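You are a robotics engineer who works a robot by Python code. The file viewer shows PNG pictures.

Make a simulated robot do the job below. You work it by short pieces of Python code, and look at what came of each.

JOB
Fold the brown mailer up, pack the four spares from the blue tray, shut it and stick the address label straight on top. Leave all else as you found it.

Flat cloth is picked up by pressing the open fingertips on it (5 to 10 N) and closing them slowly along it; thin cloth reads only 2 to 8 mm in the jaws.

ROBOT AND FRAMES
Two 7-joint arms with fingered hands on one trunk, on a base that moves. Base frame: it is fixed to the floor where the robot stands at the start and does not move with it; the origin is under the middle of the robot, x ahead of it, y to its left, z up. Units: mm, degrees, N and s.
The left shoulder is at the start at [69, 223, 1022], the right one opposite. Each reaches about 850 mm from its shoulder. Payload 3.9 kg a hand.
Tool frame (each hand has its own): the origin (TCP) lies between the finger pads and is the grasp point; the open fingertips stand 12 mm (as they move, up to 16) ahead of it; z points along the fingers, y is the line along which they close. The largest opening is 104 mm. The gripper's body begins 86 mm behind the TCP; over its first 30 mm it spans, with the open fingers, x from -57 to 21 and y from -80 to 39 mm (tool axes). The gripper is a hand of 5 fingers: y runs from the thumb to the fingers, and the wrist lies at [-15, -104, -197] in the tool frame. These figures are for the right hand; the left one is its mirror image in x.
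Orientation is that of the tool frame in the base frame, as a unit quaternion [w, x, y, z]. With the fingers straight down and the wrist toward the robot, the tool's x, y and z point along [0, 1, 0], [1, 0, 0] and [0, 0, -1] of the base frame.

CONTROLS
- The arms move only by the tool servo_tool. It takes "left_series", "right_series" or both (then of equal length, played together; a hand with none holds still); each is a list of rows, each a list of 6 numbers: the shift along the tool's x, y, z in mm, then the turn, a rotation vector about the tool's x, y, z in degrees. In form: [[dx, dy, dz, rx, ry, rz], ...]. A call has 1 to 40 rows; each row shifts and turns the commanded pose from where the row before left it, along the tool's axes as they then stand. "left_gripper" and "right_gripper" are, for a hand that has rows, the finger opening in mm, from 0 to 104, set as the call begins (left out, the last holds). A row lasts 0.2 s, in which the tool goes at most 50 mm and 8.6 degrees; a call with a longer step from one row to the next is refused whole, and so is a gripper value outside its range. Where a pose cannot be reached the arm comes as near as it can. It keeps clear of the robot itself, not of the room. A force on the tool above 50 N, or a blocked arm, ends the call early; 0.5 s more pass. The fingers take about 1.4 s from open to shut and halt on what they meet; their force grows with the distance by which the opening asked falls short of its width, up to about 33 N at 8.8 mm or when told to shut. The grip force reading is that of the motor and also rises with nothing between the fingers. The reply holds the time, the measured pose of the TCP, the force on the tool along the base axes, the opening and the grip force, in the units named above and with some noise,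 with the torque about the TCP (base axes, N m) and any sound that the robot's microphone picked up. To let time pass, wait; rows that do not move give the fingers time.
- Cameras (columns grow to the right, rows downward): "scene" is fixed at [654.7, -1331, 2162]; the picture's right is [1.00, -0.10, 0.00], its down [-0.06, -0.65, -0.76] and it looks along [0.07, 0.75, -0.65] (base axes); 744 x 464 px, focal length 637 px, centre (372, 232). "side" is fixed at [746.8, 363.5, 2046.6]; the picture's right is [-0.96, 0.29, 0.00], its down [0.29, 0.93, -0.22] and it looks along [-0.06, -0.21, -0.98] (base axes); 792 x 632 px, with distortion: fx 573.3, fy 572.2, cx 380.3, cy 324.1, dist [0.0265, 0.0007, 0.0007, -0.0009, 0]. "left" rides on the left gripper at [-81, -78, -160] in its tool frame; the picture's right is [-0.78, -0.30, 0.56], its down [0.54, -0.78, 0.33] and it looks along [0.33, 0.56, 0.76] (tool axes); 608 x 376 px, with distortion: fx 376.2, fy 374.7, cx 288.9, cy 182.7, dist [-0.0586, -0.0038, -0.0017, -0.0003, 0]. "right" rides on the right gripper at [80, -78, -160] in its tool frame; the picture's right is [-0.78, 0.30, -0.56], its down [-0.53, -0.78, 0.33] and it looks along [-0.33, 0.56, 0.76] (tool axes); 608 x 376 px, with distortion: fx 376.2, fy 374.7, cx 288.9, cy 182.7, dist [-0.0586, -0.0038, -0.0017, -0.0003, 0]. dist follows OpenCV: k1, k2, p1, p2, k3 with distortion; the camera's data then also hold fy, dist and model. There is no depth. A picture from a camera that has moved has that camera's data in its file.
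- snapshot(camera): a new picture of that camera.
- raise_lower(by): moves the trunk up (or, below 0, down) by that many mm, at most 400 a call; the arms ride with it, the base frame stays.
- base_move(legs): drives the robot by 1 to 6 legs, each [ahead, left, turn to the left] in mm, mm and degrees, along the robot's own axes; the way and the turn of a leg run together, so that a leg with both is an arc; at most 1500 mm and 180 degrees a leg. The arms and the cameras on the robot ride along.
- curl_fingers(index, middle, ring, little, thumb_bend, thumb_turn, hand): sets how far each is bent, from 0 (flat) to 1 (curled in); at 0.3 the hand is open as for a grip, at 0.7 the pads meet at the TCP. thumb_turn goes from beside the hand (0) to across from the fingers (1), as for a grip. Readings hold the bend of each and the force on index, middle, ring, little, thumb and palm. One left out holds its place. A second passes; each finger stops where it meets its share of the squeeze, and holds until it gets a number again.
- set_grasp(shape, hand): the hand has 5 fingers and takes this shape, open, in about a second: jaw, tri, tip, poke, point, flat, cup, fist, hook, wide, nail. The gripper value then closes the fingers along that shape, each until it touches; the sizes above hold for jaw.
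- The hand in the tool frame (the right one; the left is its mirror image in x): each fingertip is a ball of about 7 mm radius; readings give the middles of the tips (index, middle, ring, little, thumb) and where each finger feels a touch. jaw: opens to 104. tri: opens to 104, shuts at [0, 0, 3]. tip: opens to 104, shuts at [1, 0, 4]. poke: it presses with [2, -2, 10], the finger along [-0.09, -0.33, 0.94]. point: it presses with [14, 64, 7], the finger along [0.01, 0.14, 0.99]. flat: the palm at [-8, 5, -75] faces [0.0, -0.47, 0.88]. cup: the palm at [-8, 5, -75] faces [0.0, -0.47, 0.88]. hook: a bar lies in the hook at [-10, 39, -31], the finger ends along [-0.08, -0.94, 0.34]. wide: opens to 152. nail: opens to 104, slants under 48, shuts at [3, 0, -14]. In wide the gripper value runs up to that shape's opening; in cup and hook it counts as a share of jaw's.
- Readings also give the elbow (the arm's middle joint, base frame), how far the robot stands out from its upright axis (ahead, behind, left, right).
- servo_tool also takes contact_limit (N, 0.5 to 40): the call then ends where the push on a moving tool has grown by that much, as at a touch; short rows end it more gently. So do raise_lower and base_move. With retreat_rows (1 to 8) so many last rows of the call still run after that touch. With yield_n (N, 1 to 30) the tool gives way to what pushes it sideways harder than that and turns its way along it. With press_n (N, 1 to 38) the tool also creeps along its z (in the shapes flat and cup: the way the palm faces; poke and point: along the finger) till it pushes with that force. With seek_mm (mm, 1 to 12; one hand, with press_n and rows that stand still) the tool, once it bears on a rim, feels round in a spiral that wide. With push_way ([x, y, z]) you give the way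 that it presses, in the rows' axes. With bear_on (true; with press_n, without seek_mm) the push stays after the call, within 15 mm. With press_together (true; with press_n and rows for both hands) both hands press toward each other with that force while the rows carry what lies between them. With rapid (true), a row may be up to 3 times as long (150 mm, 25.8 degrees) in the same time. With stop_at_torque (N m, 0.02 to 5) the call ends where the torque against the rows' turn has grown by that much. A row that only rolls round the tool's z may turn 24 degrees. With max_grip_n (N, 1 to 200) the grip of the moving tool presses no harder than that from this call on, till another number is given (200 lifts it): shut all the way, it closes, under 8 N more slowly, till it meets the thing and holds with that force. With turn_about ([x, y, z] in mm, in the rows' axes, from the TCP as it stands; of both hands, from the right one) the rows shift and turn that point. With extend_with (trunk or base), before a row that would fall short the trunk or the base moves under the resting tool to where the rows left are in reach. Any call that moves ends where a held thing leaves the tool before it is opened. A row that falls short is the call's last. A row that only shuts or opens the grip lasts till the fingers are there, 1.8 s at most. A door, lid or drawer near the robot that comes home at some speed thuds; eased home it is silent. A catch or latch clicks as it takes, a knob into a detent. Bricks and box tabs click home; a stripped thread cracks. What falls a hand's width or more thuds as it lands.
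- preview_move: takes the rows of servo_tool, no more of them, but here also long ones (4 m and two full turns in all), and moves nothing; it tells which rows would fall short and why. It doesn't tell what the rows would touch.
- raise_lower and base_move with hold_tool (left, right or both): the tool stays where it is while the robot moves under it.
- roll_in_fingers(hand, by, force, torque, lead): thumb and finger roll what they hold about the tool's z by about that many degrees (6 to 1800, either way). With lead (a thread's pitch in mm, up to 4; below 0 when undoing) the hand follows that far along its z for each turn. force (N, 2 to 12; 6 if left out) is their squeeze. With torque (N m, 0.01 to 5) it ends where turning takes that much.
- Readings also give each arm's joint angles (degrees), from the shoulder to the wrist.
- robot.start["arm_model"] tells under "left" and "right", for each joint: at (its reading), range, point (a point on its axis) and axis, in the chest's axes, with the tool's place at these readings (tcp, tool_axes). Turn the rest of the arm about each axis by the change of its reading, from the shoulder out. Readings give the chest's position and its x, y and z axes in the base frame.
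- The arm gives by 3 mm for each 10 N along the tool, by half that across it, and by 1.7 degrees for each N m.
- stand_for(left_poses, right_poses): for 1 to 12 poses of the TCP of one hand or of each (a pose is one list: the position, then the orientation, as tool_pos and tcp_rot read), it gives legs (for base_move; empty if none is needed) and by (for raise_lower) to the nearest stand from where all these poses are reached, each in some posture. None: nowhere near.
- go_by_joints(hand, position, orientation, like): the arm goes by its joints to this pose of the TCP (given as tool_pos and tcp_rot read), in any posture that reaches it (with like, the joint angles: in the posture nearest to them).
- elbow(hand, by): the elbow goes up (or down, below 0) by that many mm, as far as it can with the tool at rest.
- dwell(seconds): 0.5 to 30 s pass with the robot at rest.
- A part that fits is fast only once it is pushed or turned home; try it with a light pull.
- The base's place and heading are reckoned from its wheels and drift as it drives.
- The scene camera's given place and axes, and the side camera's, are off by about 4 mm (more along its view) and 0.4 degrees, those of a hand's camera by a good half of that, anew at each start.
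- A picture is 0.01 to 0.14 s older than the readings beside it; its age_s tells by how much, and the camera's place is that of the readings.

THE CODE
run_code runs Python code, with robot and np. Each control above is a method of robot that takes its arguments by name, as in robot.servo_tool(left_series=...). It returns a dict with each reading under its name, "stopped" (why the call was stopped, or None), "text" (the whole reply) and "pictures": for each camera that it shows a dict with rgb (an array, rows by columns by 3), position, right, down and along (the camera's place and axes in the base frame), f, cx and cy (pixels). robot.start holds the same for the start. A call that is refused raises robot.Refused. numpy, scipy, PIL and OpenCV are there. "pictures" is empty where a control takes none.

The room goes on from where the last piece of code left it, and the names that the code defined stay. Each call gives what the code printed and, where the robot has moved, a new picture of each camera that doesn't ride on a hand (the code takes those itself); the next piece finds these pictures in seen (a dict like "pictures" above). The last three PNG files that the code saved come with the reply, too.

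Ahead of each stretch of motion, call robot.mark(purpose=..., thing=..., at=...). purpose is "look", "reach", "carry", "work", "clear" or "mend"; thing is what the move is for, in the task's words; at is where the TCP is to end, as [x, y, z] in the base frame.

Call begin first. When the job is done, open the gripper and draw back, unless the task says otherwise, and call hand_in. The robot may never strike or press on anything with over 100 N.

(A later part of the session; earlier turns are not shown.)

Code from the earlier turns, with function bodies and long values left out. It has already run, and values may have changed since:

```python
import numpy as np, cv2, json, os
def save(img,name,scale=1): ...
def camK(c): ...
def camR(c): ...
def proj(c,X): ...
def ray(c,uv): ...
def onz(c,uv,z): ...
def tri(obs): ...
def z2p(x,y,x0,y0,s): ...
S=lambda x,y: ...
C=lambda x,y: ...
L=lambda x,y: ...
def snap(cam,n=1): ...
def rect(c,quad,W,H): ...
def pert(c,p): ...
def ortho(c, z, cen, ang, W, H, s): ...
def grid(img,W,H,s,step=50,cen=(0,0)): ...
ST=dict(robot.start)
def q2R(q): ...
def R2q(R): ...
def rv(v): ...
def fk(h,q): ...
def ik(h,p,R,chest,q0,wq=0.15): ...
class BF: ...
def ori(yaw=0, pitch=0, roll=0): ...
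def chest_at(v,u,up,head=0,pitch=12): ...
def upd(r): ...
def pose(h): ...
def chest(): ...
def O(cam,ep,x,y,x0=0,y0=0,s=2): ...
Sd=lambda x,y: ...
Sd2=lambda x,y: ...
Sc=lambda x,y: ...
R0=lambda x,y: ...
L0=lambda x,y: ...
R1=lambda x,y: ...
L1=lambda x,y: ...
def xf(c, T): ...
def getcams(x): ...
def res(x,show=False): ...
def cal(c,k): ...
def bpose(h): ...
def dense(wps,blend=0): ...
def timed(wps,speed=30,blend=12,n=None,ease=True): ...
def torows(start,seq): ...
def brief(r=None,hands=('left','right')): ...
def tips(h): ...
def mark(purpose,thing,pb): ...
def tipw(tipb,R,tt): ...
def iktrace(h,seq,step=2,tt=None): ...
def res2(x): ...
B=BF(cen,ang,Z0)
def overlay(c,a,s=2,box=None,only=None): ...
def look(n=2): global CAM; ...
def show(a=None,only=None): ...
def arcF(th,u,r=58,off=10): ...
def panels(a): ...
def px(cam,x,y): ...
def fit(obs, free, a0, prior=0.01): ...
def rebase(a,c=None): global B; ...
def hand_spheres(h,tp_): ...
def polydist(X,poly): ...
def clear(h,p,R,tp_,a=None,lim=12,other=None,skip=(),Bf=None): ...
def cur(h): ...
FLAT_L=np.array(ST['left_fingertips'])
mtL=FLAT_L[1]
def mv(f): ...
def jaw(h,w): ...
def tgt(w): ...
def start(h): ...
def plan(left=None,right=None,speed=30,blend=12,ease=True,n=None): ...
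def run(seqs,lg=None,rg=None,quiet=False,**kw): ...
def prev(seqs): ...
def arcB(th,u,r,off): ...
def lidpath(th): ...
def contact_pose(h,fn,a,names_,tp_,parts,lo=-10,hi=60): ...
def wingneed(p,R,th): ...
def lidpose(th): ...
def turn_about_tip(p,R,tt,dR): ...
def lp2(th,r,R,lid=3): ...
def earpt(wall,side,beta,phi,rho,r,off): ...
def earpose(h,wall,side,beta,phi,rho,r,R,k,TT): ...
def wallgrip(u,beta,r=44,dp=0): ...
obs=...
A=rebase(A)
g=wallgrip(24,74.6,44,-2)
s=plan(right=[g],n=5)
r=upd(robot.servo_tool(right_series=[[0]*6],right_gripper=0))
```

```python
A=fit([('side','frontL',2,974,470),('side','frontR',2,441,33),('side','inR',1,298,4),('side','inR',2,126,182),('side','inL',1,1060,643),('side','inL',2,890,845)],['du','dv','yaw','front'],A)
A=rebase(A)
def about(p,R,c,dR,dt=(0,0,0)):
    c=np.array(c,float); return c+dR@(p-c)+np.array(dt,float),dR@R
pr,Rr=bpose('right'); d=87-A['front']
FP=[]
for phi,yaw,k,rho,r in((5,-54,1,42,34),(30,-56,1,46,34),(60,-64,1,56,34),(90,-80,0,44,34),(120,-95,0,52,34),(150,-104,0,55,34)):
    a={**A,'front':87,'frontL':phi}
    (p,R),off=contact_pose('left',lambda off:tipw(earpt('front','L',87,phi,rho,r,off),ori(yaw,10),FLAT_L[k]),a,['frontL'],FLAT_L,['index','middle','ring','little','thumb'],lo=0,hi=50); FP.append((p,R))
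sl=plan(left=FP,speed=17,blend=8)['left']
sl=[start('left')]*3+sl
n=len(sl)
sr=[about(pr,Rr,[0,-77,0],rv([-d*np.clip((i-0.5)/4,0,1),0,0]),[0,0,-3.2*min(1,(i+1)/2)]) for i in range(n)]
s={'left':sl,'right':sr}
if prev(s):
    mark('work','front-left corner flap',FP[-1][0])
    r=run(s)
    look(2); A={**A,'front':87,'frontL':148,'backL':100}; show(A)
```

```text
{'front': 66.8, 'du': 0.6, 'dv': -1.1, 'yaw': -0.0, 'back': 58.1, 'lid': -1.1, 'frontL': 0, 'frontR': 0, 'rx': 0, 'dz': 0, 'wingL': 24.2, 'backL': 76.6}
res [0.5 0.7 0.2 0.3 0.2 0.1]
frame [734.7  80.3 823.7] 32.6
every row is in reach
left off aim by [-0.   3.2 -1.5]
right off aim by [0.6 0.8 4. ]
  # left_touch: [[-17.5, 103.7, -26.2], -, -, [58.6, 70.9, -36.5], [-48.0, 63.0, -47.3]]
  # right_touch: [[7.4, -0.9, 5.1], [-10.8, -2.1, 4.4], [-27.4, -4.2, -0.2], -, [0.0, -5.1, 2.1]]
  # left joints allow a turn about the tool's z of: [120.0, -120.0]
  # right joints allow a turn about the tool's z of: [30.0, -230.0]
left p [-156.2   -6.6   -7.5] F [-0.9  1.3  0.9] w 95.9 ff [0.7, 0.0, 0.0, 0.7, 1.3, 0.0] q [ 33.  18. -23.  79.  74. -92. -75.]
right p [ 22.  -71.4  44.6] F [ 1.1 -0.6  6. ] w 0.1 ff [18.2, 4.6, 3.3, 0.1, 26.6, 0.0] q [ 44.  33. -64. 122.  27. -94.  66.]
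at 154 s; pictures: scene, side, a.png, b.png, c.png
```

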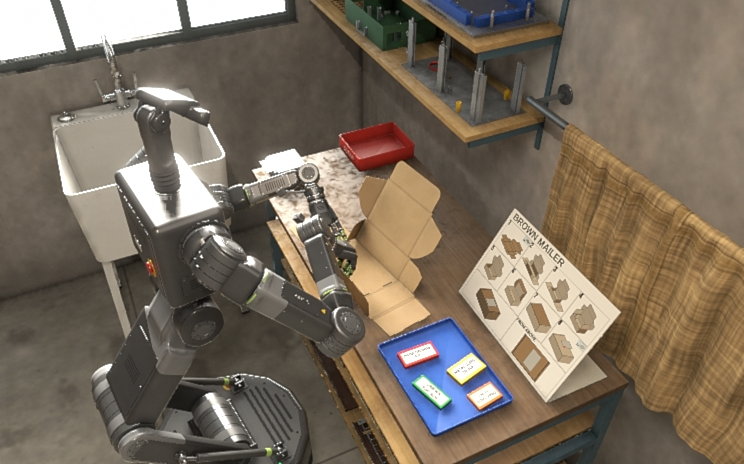

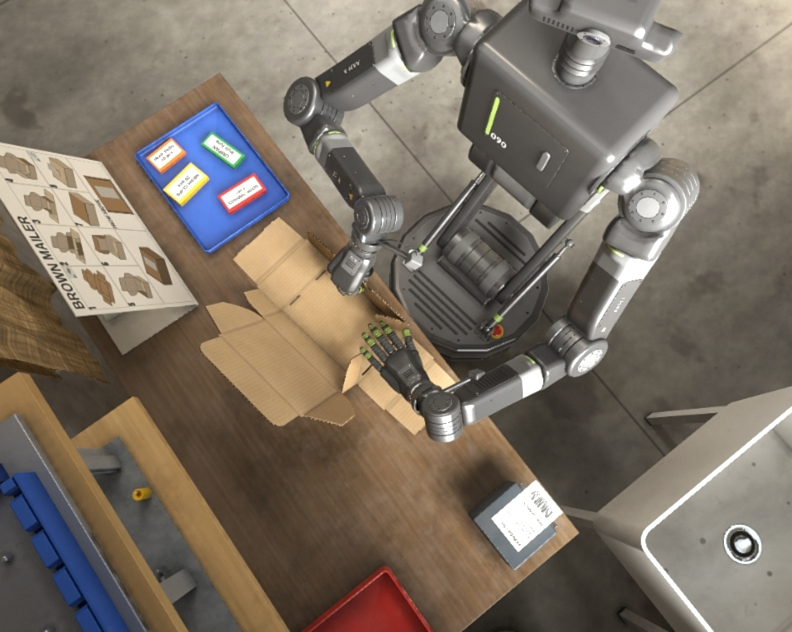

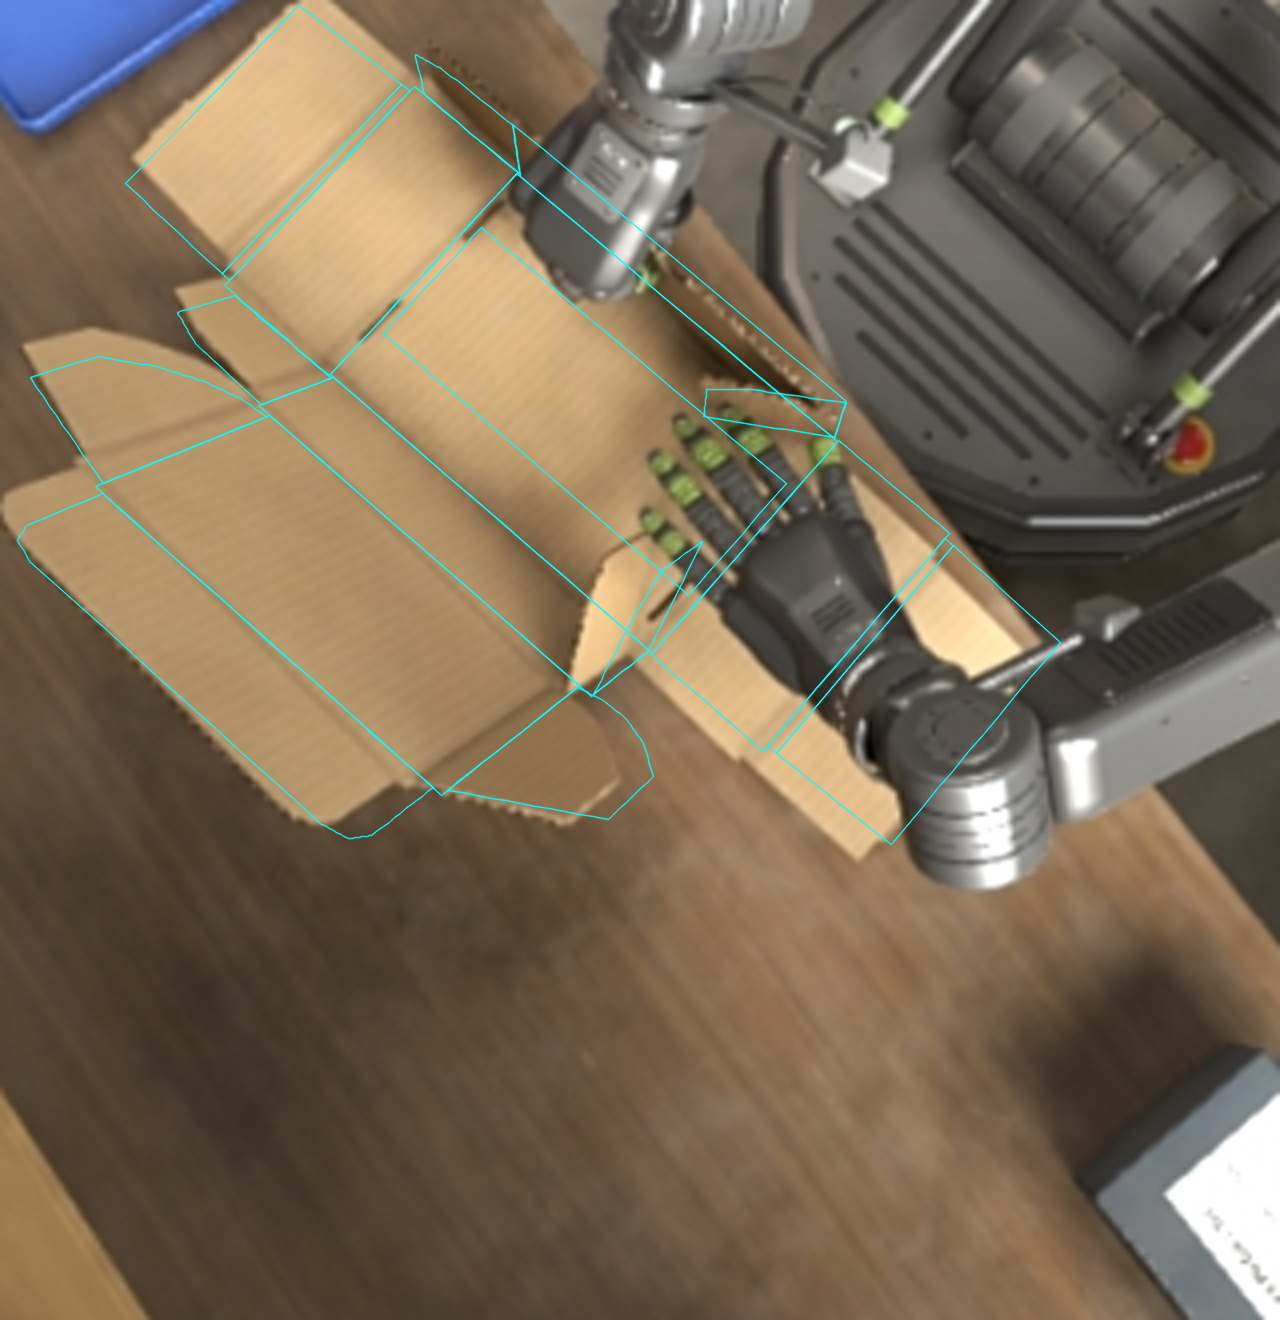

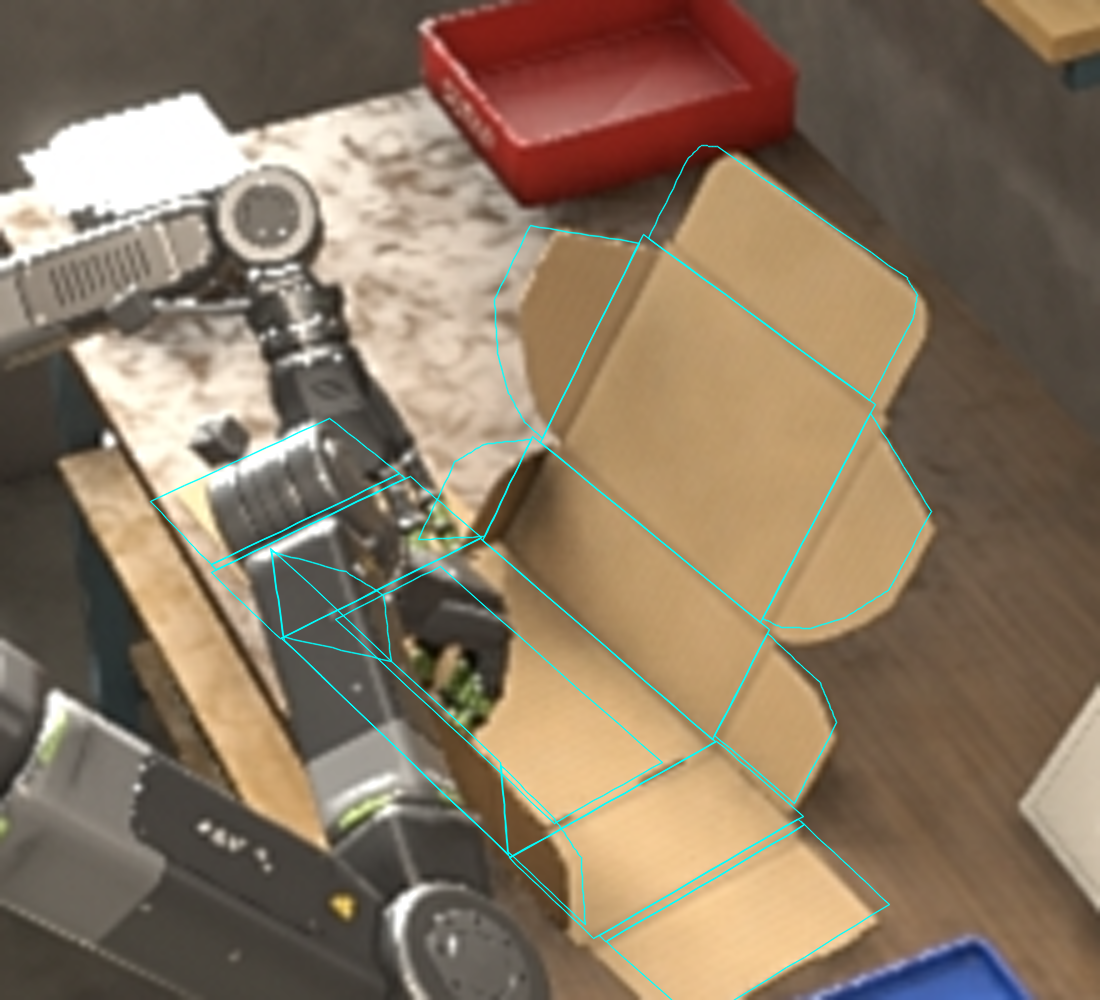

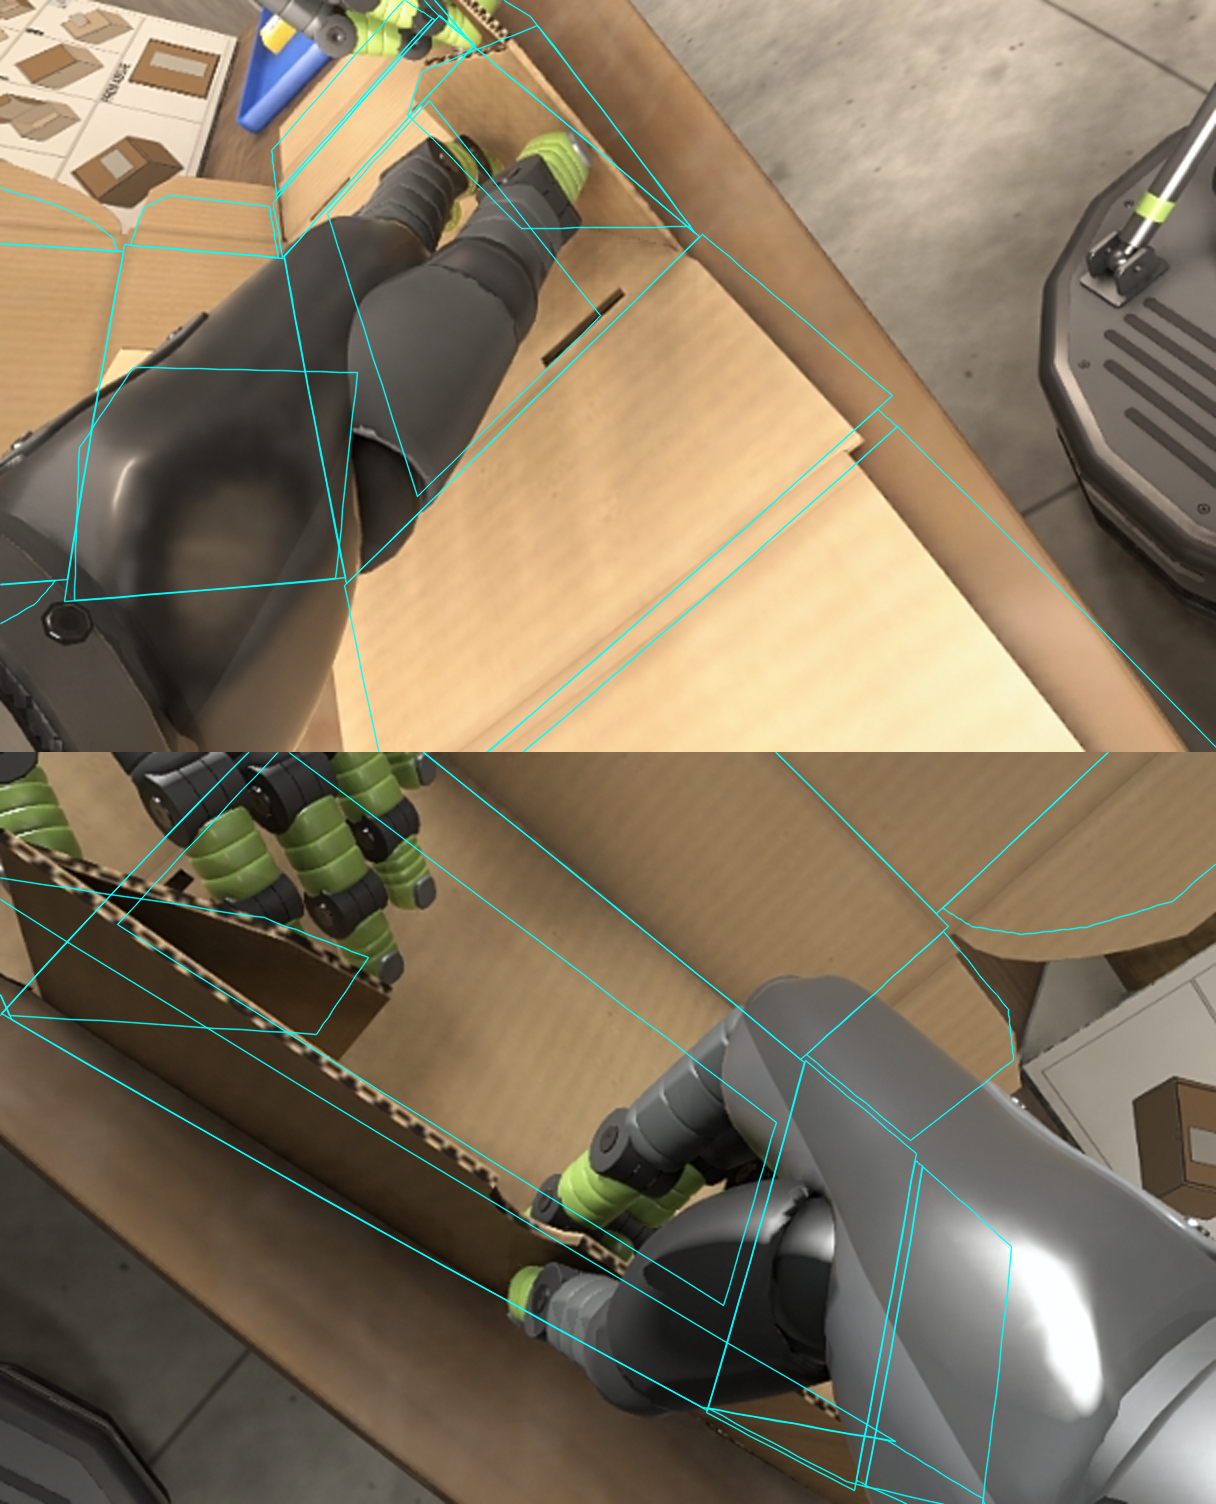

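```python
obs=[('side','inR',2,132,157),('side','inL',2,858,860),('side','sideL',2,738,761),('side','backR',2,177,290),('side','wingR',5,23,347),('side','lid',2,77,461),('side','lid',3,397,783),('side','wingL',5,566,823),('side','frontR',2,427,42),
('left','sideL',1,864,441),('right','frontL',2,388,992),('right','front',(2,3),300,1047),('scene','inR',2,876,922),('scene','wingR',5,934,533),('side','backL',3,604,560)]
A=fit(obs,['du','dv','yaw','front','back','lid','wingL','frontL','backL'],A); show(A)
print(tips('right').round(1), tips('left').round(1))
```

```text
{'front': 88.1, 'du': 3.7, 'dv': 1.4, 'yaw': -3.3, 'back': 65.8, 'lid': -14.1, 'frontL': 157.2, 'frontR': 0, 'rx': 0, 'dz': 0, 'wingL': 22.9, 'backL': 117.5}
res [0.5 0.2 1.  3.8 0.3 0.3 1.9 0.3 0.6 8.9 3.5 0.1 0.6 0.4 6.4]
[[ 15.3 -70.2  40.2]
 [ 33.2 -68.4  41.1]
 [ 49.3 -70.8  44.8]
 [ 64.9 -68.1  56.4]
 [ 21.9 -81.3  42.6]] [[ -71.4  -39.6   38. ]
 [ -56.8  -21.1   29.8]
 [ -58.5    2.3   34.6]
 [ -77.1   30.6   41.8]
 [-120.5  -56.7   49.2]]
at 154 s; pictures: a.png, b.png, c.png
```

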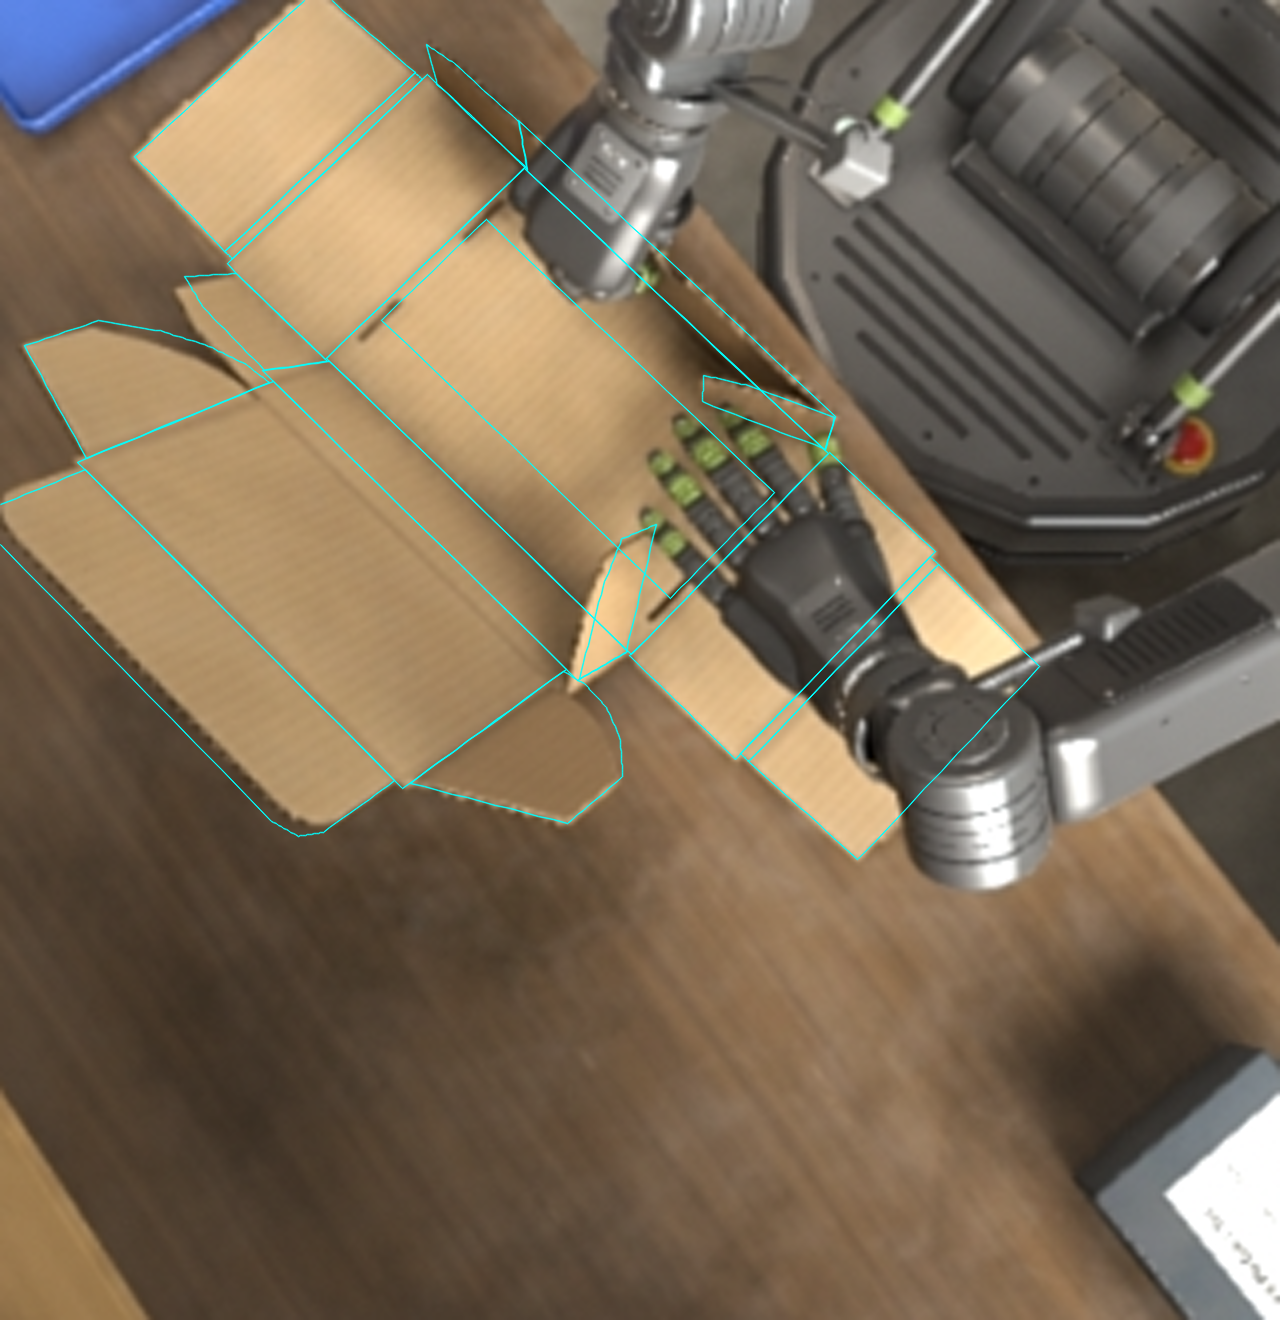

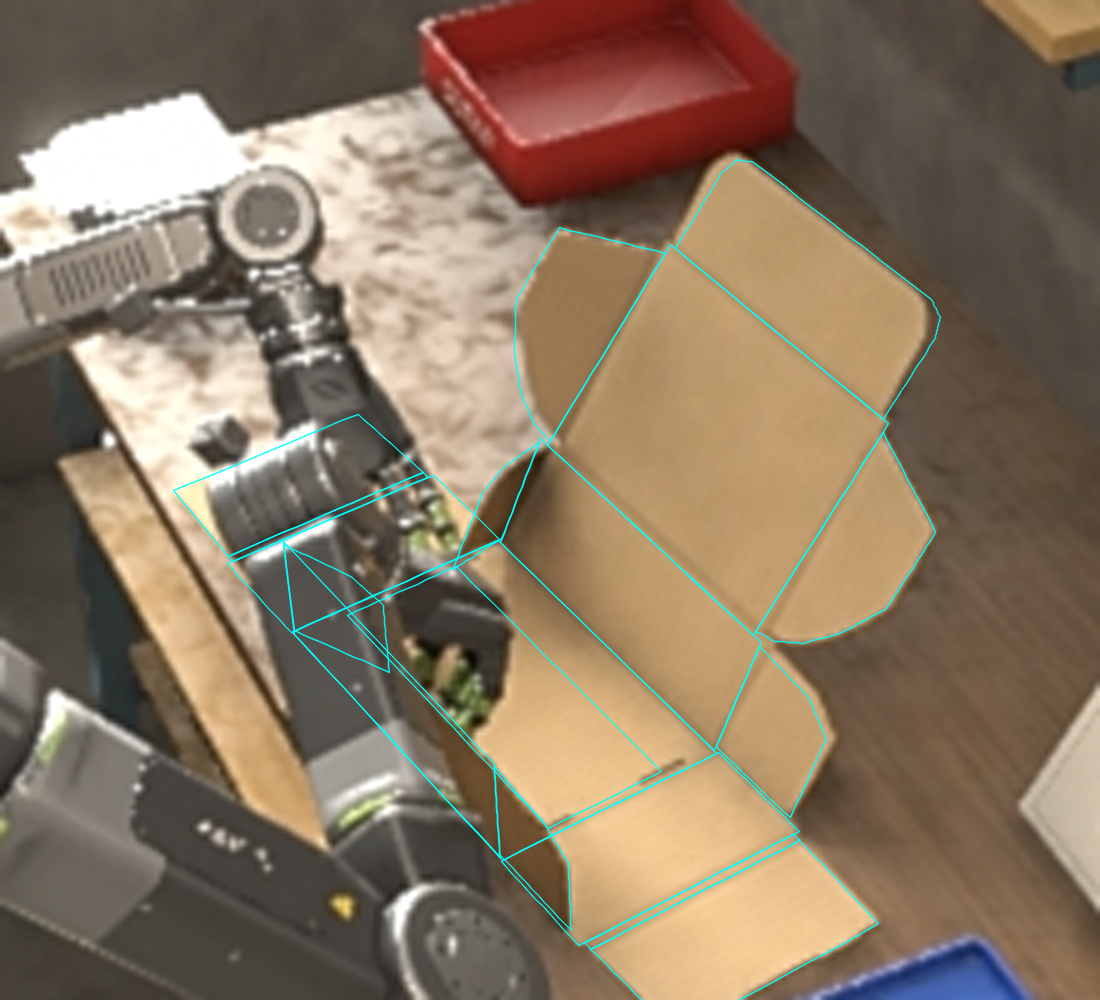

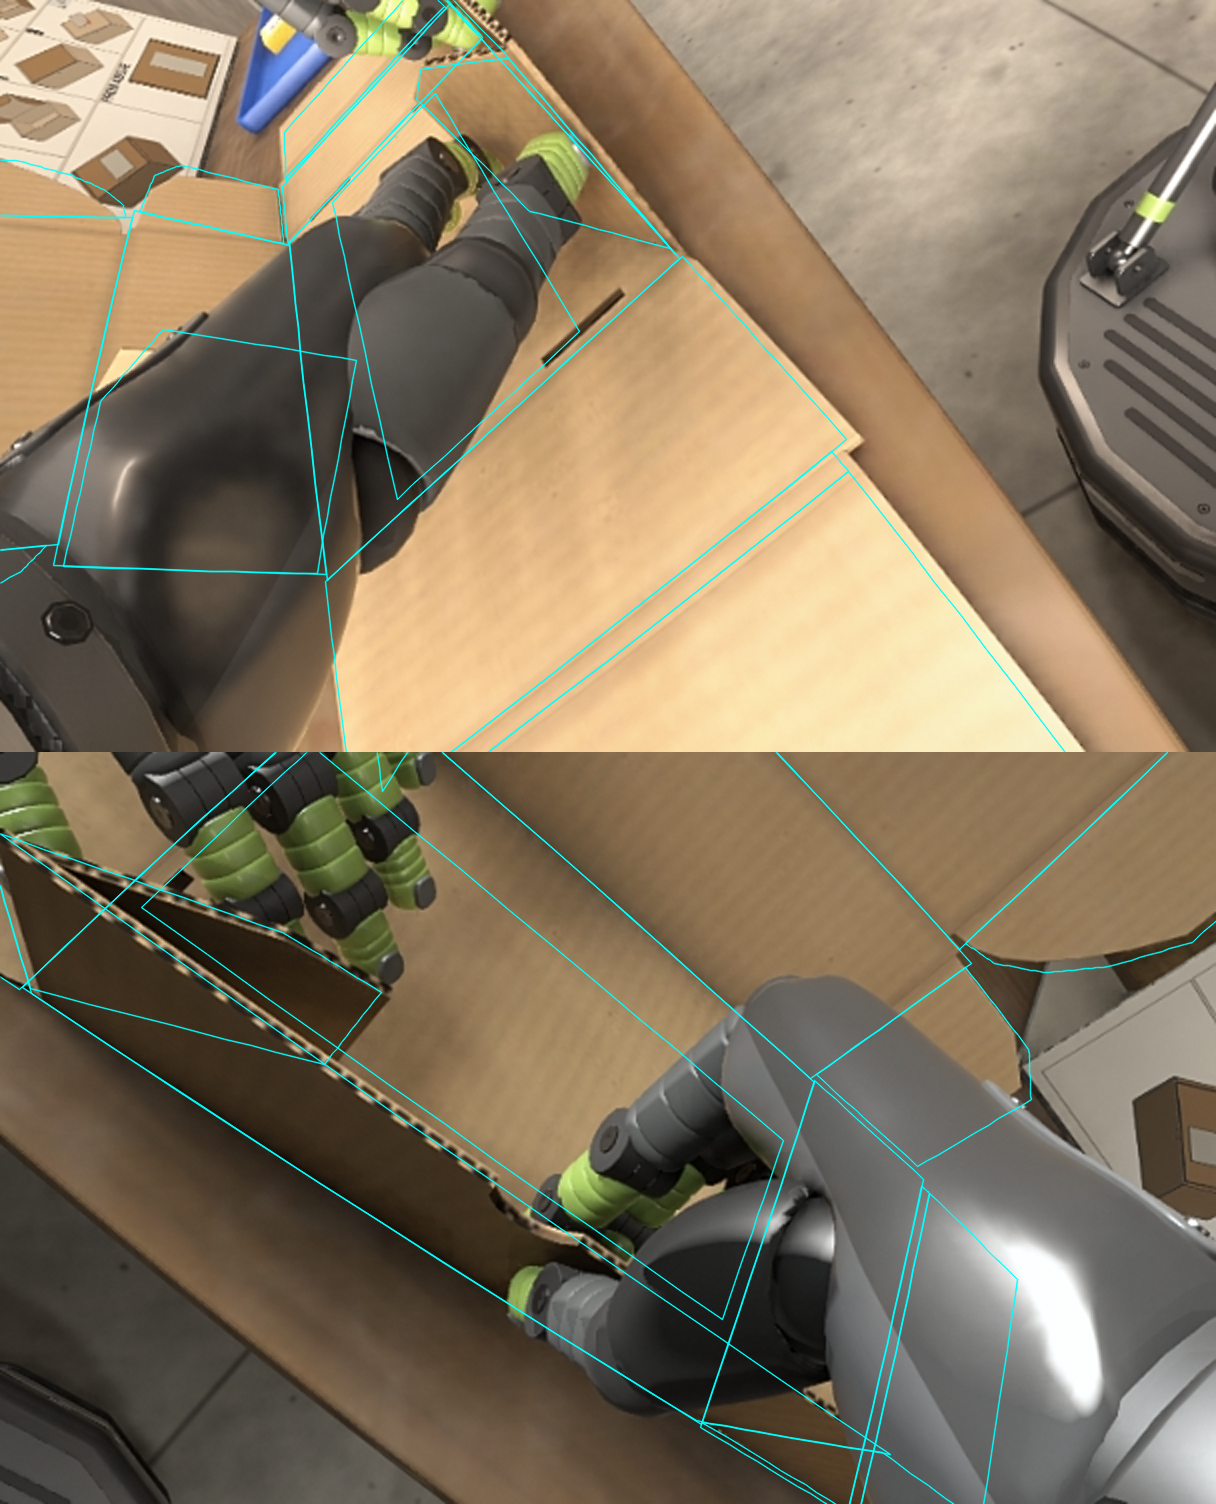

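```python
A={**A,'back':57,'lid':-1,'backL':77,'frontL':85,'front':88}
A=rebase(A)
pr,Rr=start('right'); PR0=(pr.copy(),Rr.copy())
wl=[tipw((-150,-8,36),ori(-88,11),mtL),tipw((-290,-8,38),ori(-76,13),mtL),tipw((-304,-8,8),ori(-74,14),mtL)]
sl=plan(left=wl,speed=30,blend=14)['left']; n=len(sl)
k0=[i for i,(p,R) in enumerate(sl) if (p+R@mtL)[0]<-270][0]
sl+= [sl[-1]]*max(0,k0+4-n); n=len(sl)
sr=[]
for i in range(n):
    f=np.clip((i-k0+1)/4,0,1); e=np.clip((i-k0+2)/2,0,1)
    sr.append(about(pr+[0,0,3.6*e],Rr,[117.5,0,-3],rv([0,5*f,0])))
q=np.array(ST['left_joint angles'],float)
for i,(p,R) in enumerate(sl):
    f=np.clip((i-k0+1)/4,0,1)
    q,e,ea,pp=ik('left',B.w(p),B.R@R,chest(),q)
    print(i,np.round(p+R@mtL),np.round(q),f,clear('left',p,R,FLAT_L,{**A,'ry':5*f,'dz':10*f},lim=16,skip=('frontL','backL')))
s={'left':sl,'right':sr}; prev(s)
```

```text
frame [737.8  77.9 823.7] 29.3
0 [-67. -26.  32.] [ 39.  30. -41.  80.  89. -79. -73.] 0.0 {'thumb_tip/front': 8}
1 [-89. -21.  33.] [ 40.  36. -47.  82.  95. -73. -72.] 0.0 {}
2 [-117.  -15.   35.] [ 39.  41. -47.  84.  98. -70. -72.] 0.0 {}
3 [-146.  -10.   36.] [ 37.  45. -45.  85. 100. -68. -72.] 0.0 {}
4 [-175.   -8.   36.] [ 34.  48. -42.  86. 102. -67. -73.] 0.0 {}
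5 [-205.   -8.   37.] [ 30.  50. -38.  86. 103. -68. -75.] 0.0 {}
6 [-234.   -8.   37.] [ 27.  52. -33.  85. 104. -68. -76.] 0.0 {}
7 [-263.   -8.   37.] [ 23.  54. -28.  84. 106. -69. -78.] 0.0 {}
8 [-288.   -8.   32.] [ 19.  54. -23.  82. 106. -70. -80.] 0.25 {'flange/disp': 5, 'palm/disp': 13}
9 [-300.   -8.   16.] [ 16.  52. -20.  79. 105. -70. -83.] 0.5 {'flange/disp': -8, 'palm/disp': -3, 'middle_tip/table': 12, 'middle_tip/inL': 13, 'ring_tip/table': 14, 'index_tip/table': 15}
10 [-304.   -8.    8.] [ 15.  51. -18.  78. 104. -71. -84.] 0.75 {'flange/disp': -10, 'palm/disp': -7, 'middle_tip/table': 4, 'ring_tip/table': 6, 'index_tip/table': 7, 'little_tip/table': 12}
11 [-304.   -8.    8.] [ 15.  51. -18.  78. 104. -71. -84.] 1.0 {'flange/disp': -10, 'palm/disp': -7, 'middle_tip/table': 4, 'ring_tip/table': 6, 'index_tip/table': 7, 'little_tip/table': 12}
every row is in reach
at 154 s; pictures: scene, side
```

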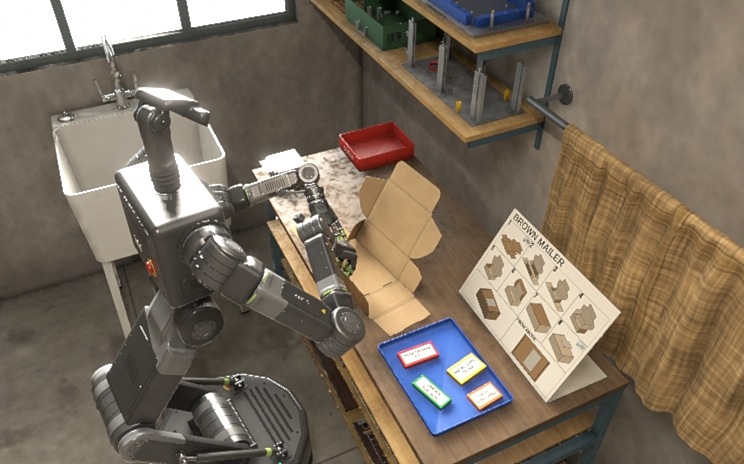

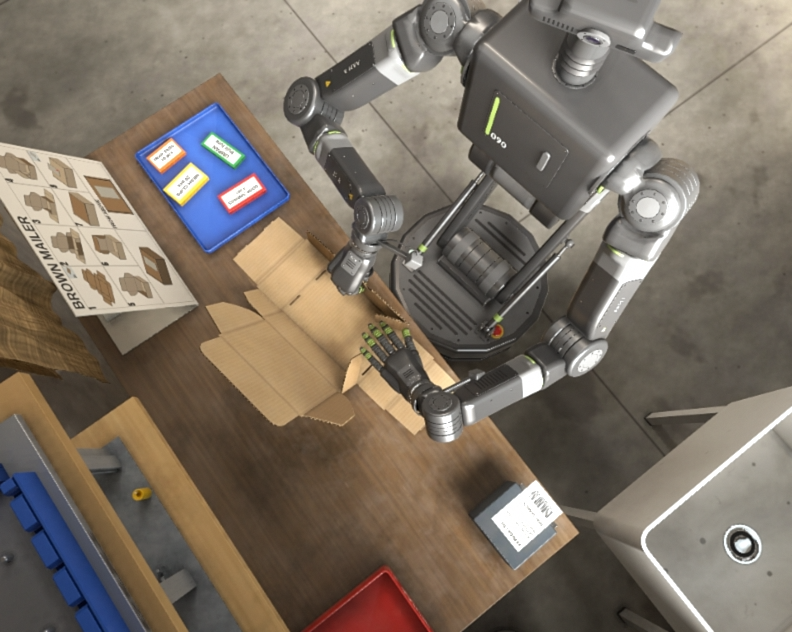

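```python
wl=[tipw((-150,-8,36),ori(-86,11),mtL),tipw((-290,-12,38),ori(-60,12),mtL),tipw((-306,-14,8),ori(-55,13),mtL)]
sl=plan(left=wl,speed=30,blend=14)['left']; n=len(sl)
k0=[i for i,(p,R) in enumerate(sl) if (p+R@mtL)[0]<-270][0]
sl+= [sl[-1]]*max(0,k0+4-n); n=len(sl)
sr=[]
for i in range(n):
    f=np.clip((i-k0+1)/4,0,1); e=np.clip((i-k0+2)/2,0,1)
    sr.append(about(pr+[0,0,3.6*e],Rr,[117.5,0,-3],rv([0,5*f,0])))
worst=99
for i,(p,R) in enumerate(sl):
    f=np.clip((i-k0+1)/4,0,1); c=clear('left',p,R,FLAT_L,{**A,'ry':5*f,'dz':10*f},lim=30,skip=('frontL','backL','table','base','front'))
    print(i,np.round(p+R@mtL),f,c); worst=min([worst]+[v for k,v in c.items() if 'disp' in k])
s={'left':sl,'right':sr}
if worst>18 and prev(s):
    mark('reach','left side flap',wl[-1][0])
    r=run(s)
    look(2); A={**A,'ry':5,'dz':10}; show(A)
```

```text
0 [-67. -26.  32.] 0.0 {}
1 [-88. -21.  33.] 0.0 {}
2 [-116.  -15.   35.] 0.0 {'middle_tip/sideL': 26, 'ring_tip/sideL': 28, 'index_tip/sideL': 29}
3 [-145.  -10.   36.] 0.0 {'middle_tip/sideL': 27, 'ring_tip/sideL': 29}
4 [-173.   -8.   36.] 0.0 {'middle_tip/sideL': 27}
5 [-202.   -9.   37.] 0.0 {'middle_tip/sideL': 28, 'middle_tip/spineL': 28, 'middle_tip/inL': 28}
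6 [-232.   -9.   37.] 0.0 {'middle_tip/inL': 28}
7 [-263.  -11.   37.] 0.0 {'middle_tip/inL': 28}
8 [-289.  -12.   31.] 0.25 {'middle_tip/inL': 16, 'index_tip/inL': 18}
9 [-301.  -13.   16.] 0.5 {'index_tip/inL': 10, 'middle_tip/inL': 14, 'index/inL': 26, 'middle/inL': 30}
10 [-306.  -14.    8.] 0.75 {'index_tip/inL': 19, 'middle_tip/inL': 24, 'index/inL': 28}
11 [-306.  -14.    8.] 1.0 {'index_tip/inL': 24, 'middle_tip/inL': 30}
every row is in reach
  # right_touch: [[6.4, -0.7, 5.1], [-9.9, -1.8, 4.3], [-25.9, -4.0, -0.6], -, [-0.4, -4.9, 2.0]]
  # left joints allow a turn about the tool's z of: [150.0, -90.0]
  # right joints allow a turn about the tool's z of: [100.0, -230.0]
left p [-379.4  -78.   -34.3] F [-0.1 -0.4  1. ] w 0.0 ff [0.0, 0.0, 0.0, 0.0, 0.0, 0.0] q [ -4.  32.  12.  99.  76. -74. -63.]
right p [ 25.9 -71.5  53.4] F [ 0.6 -0.4  0.6] w 0.1 ff [15.8, 4.3, 4.4, 0.0, 24.9, 0.0] q [ 43.  36. -60. 123.  30. -90.  65.]
at 158 s; pictures: scene, side, a.png, b.png, c.png
```

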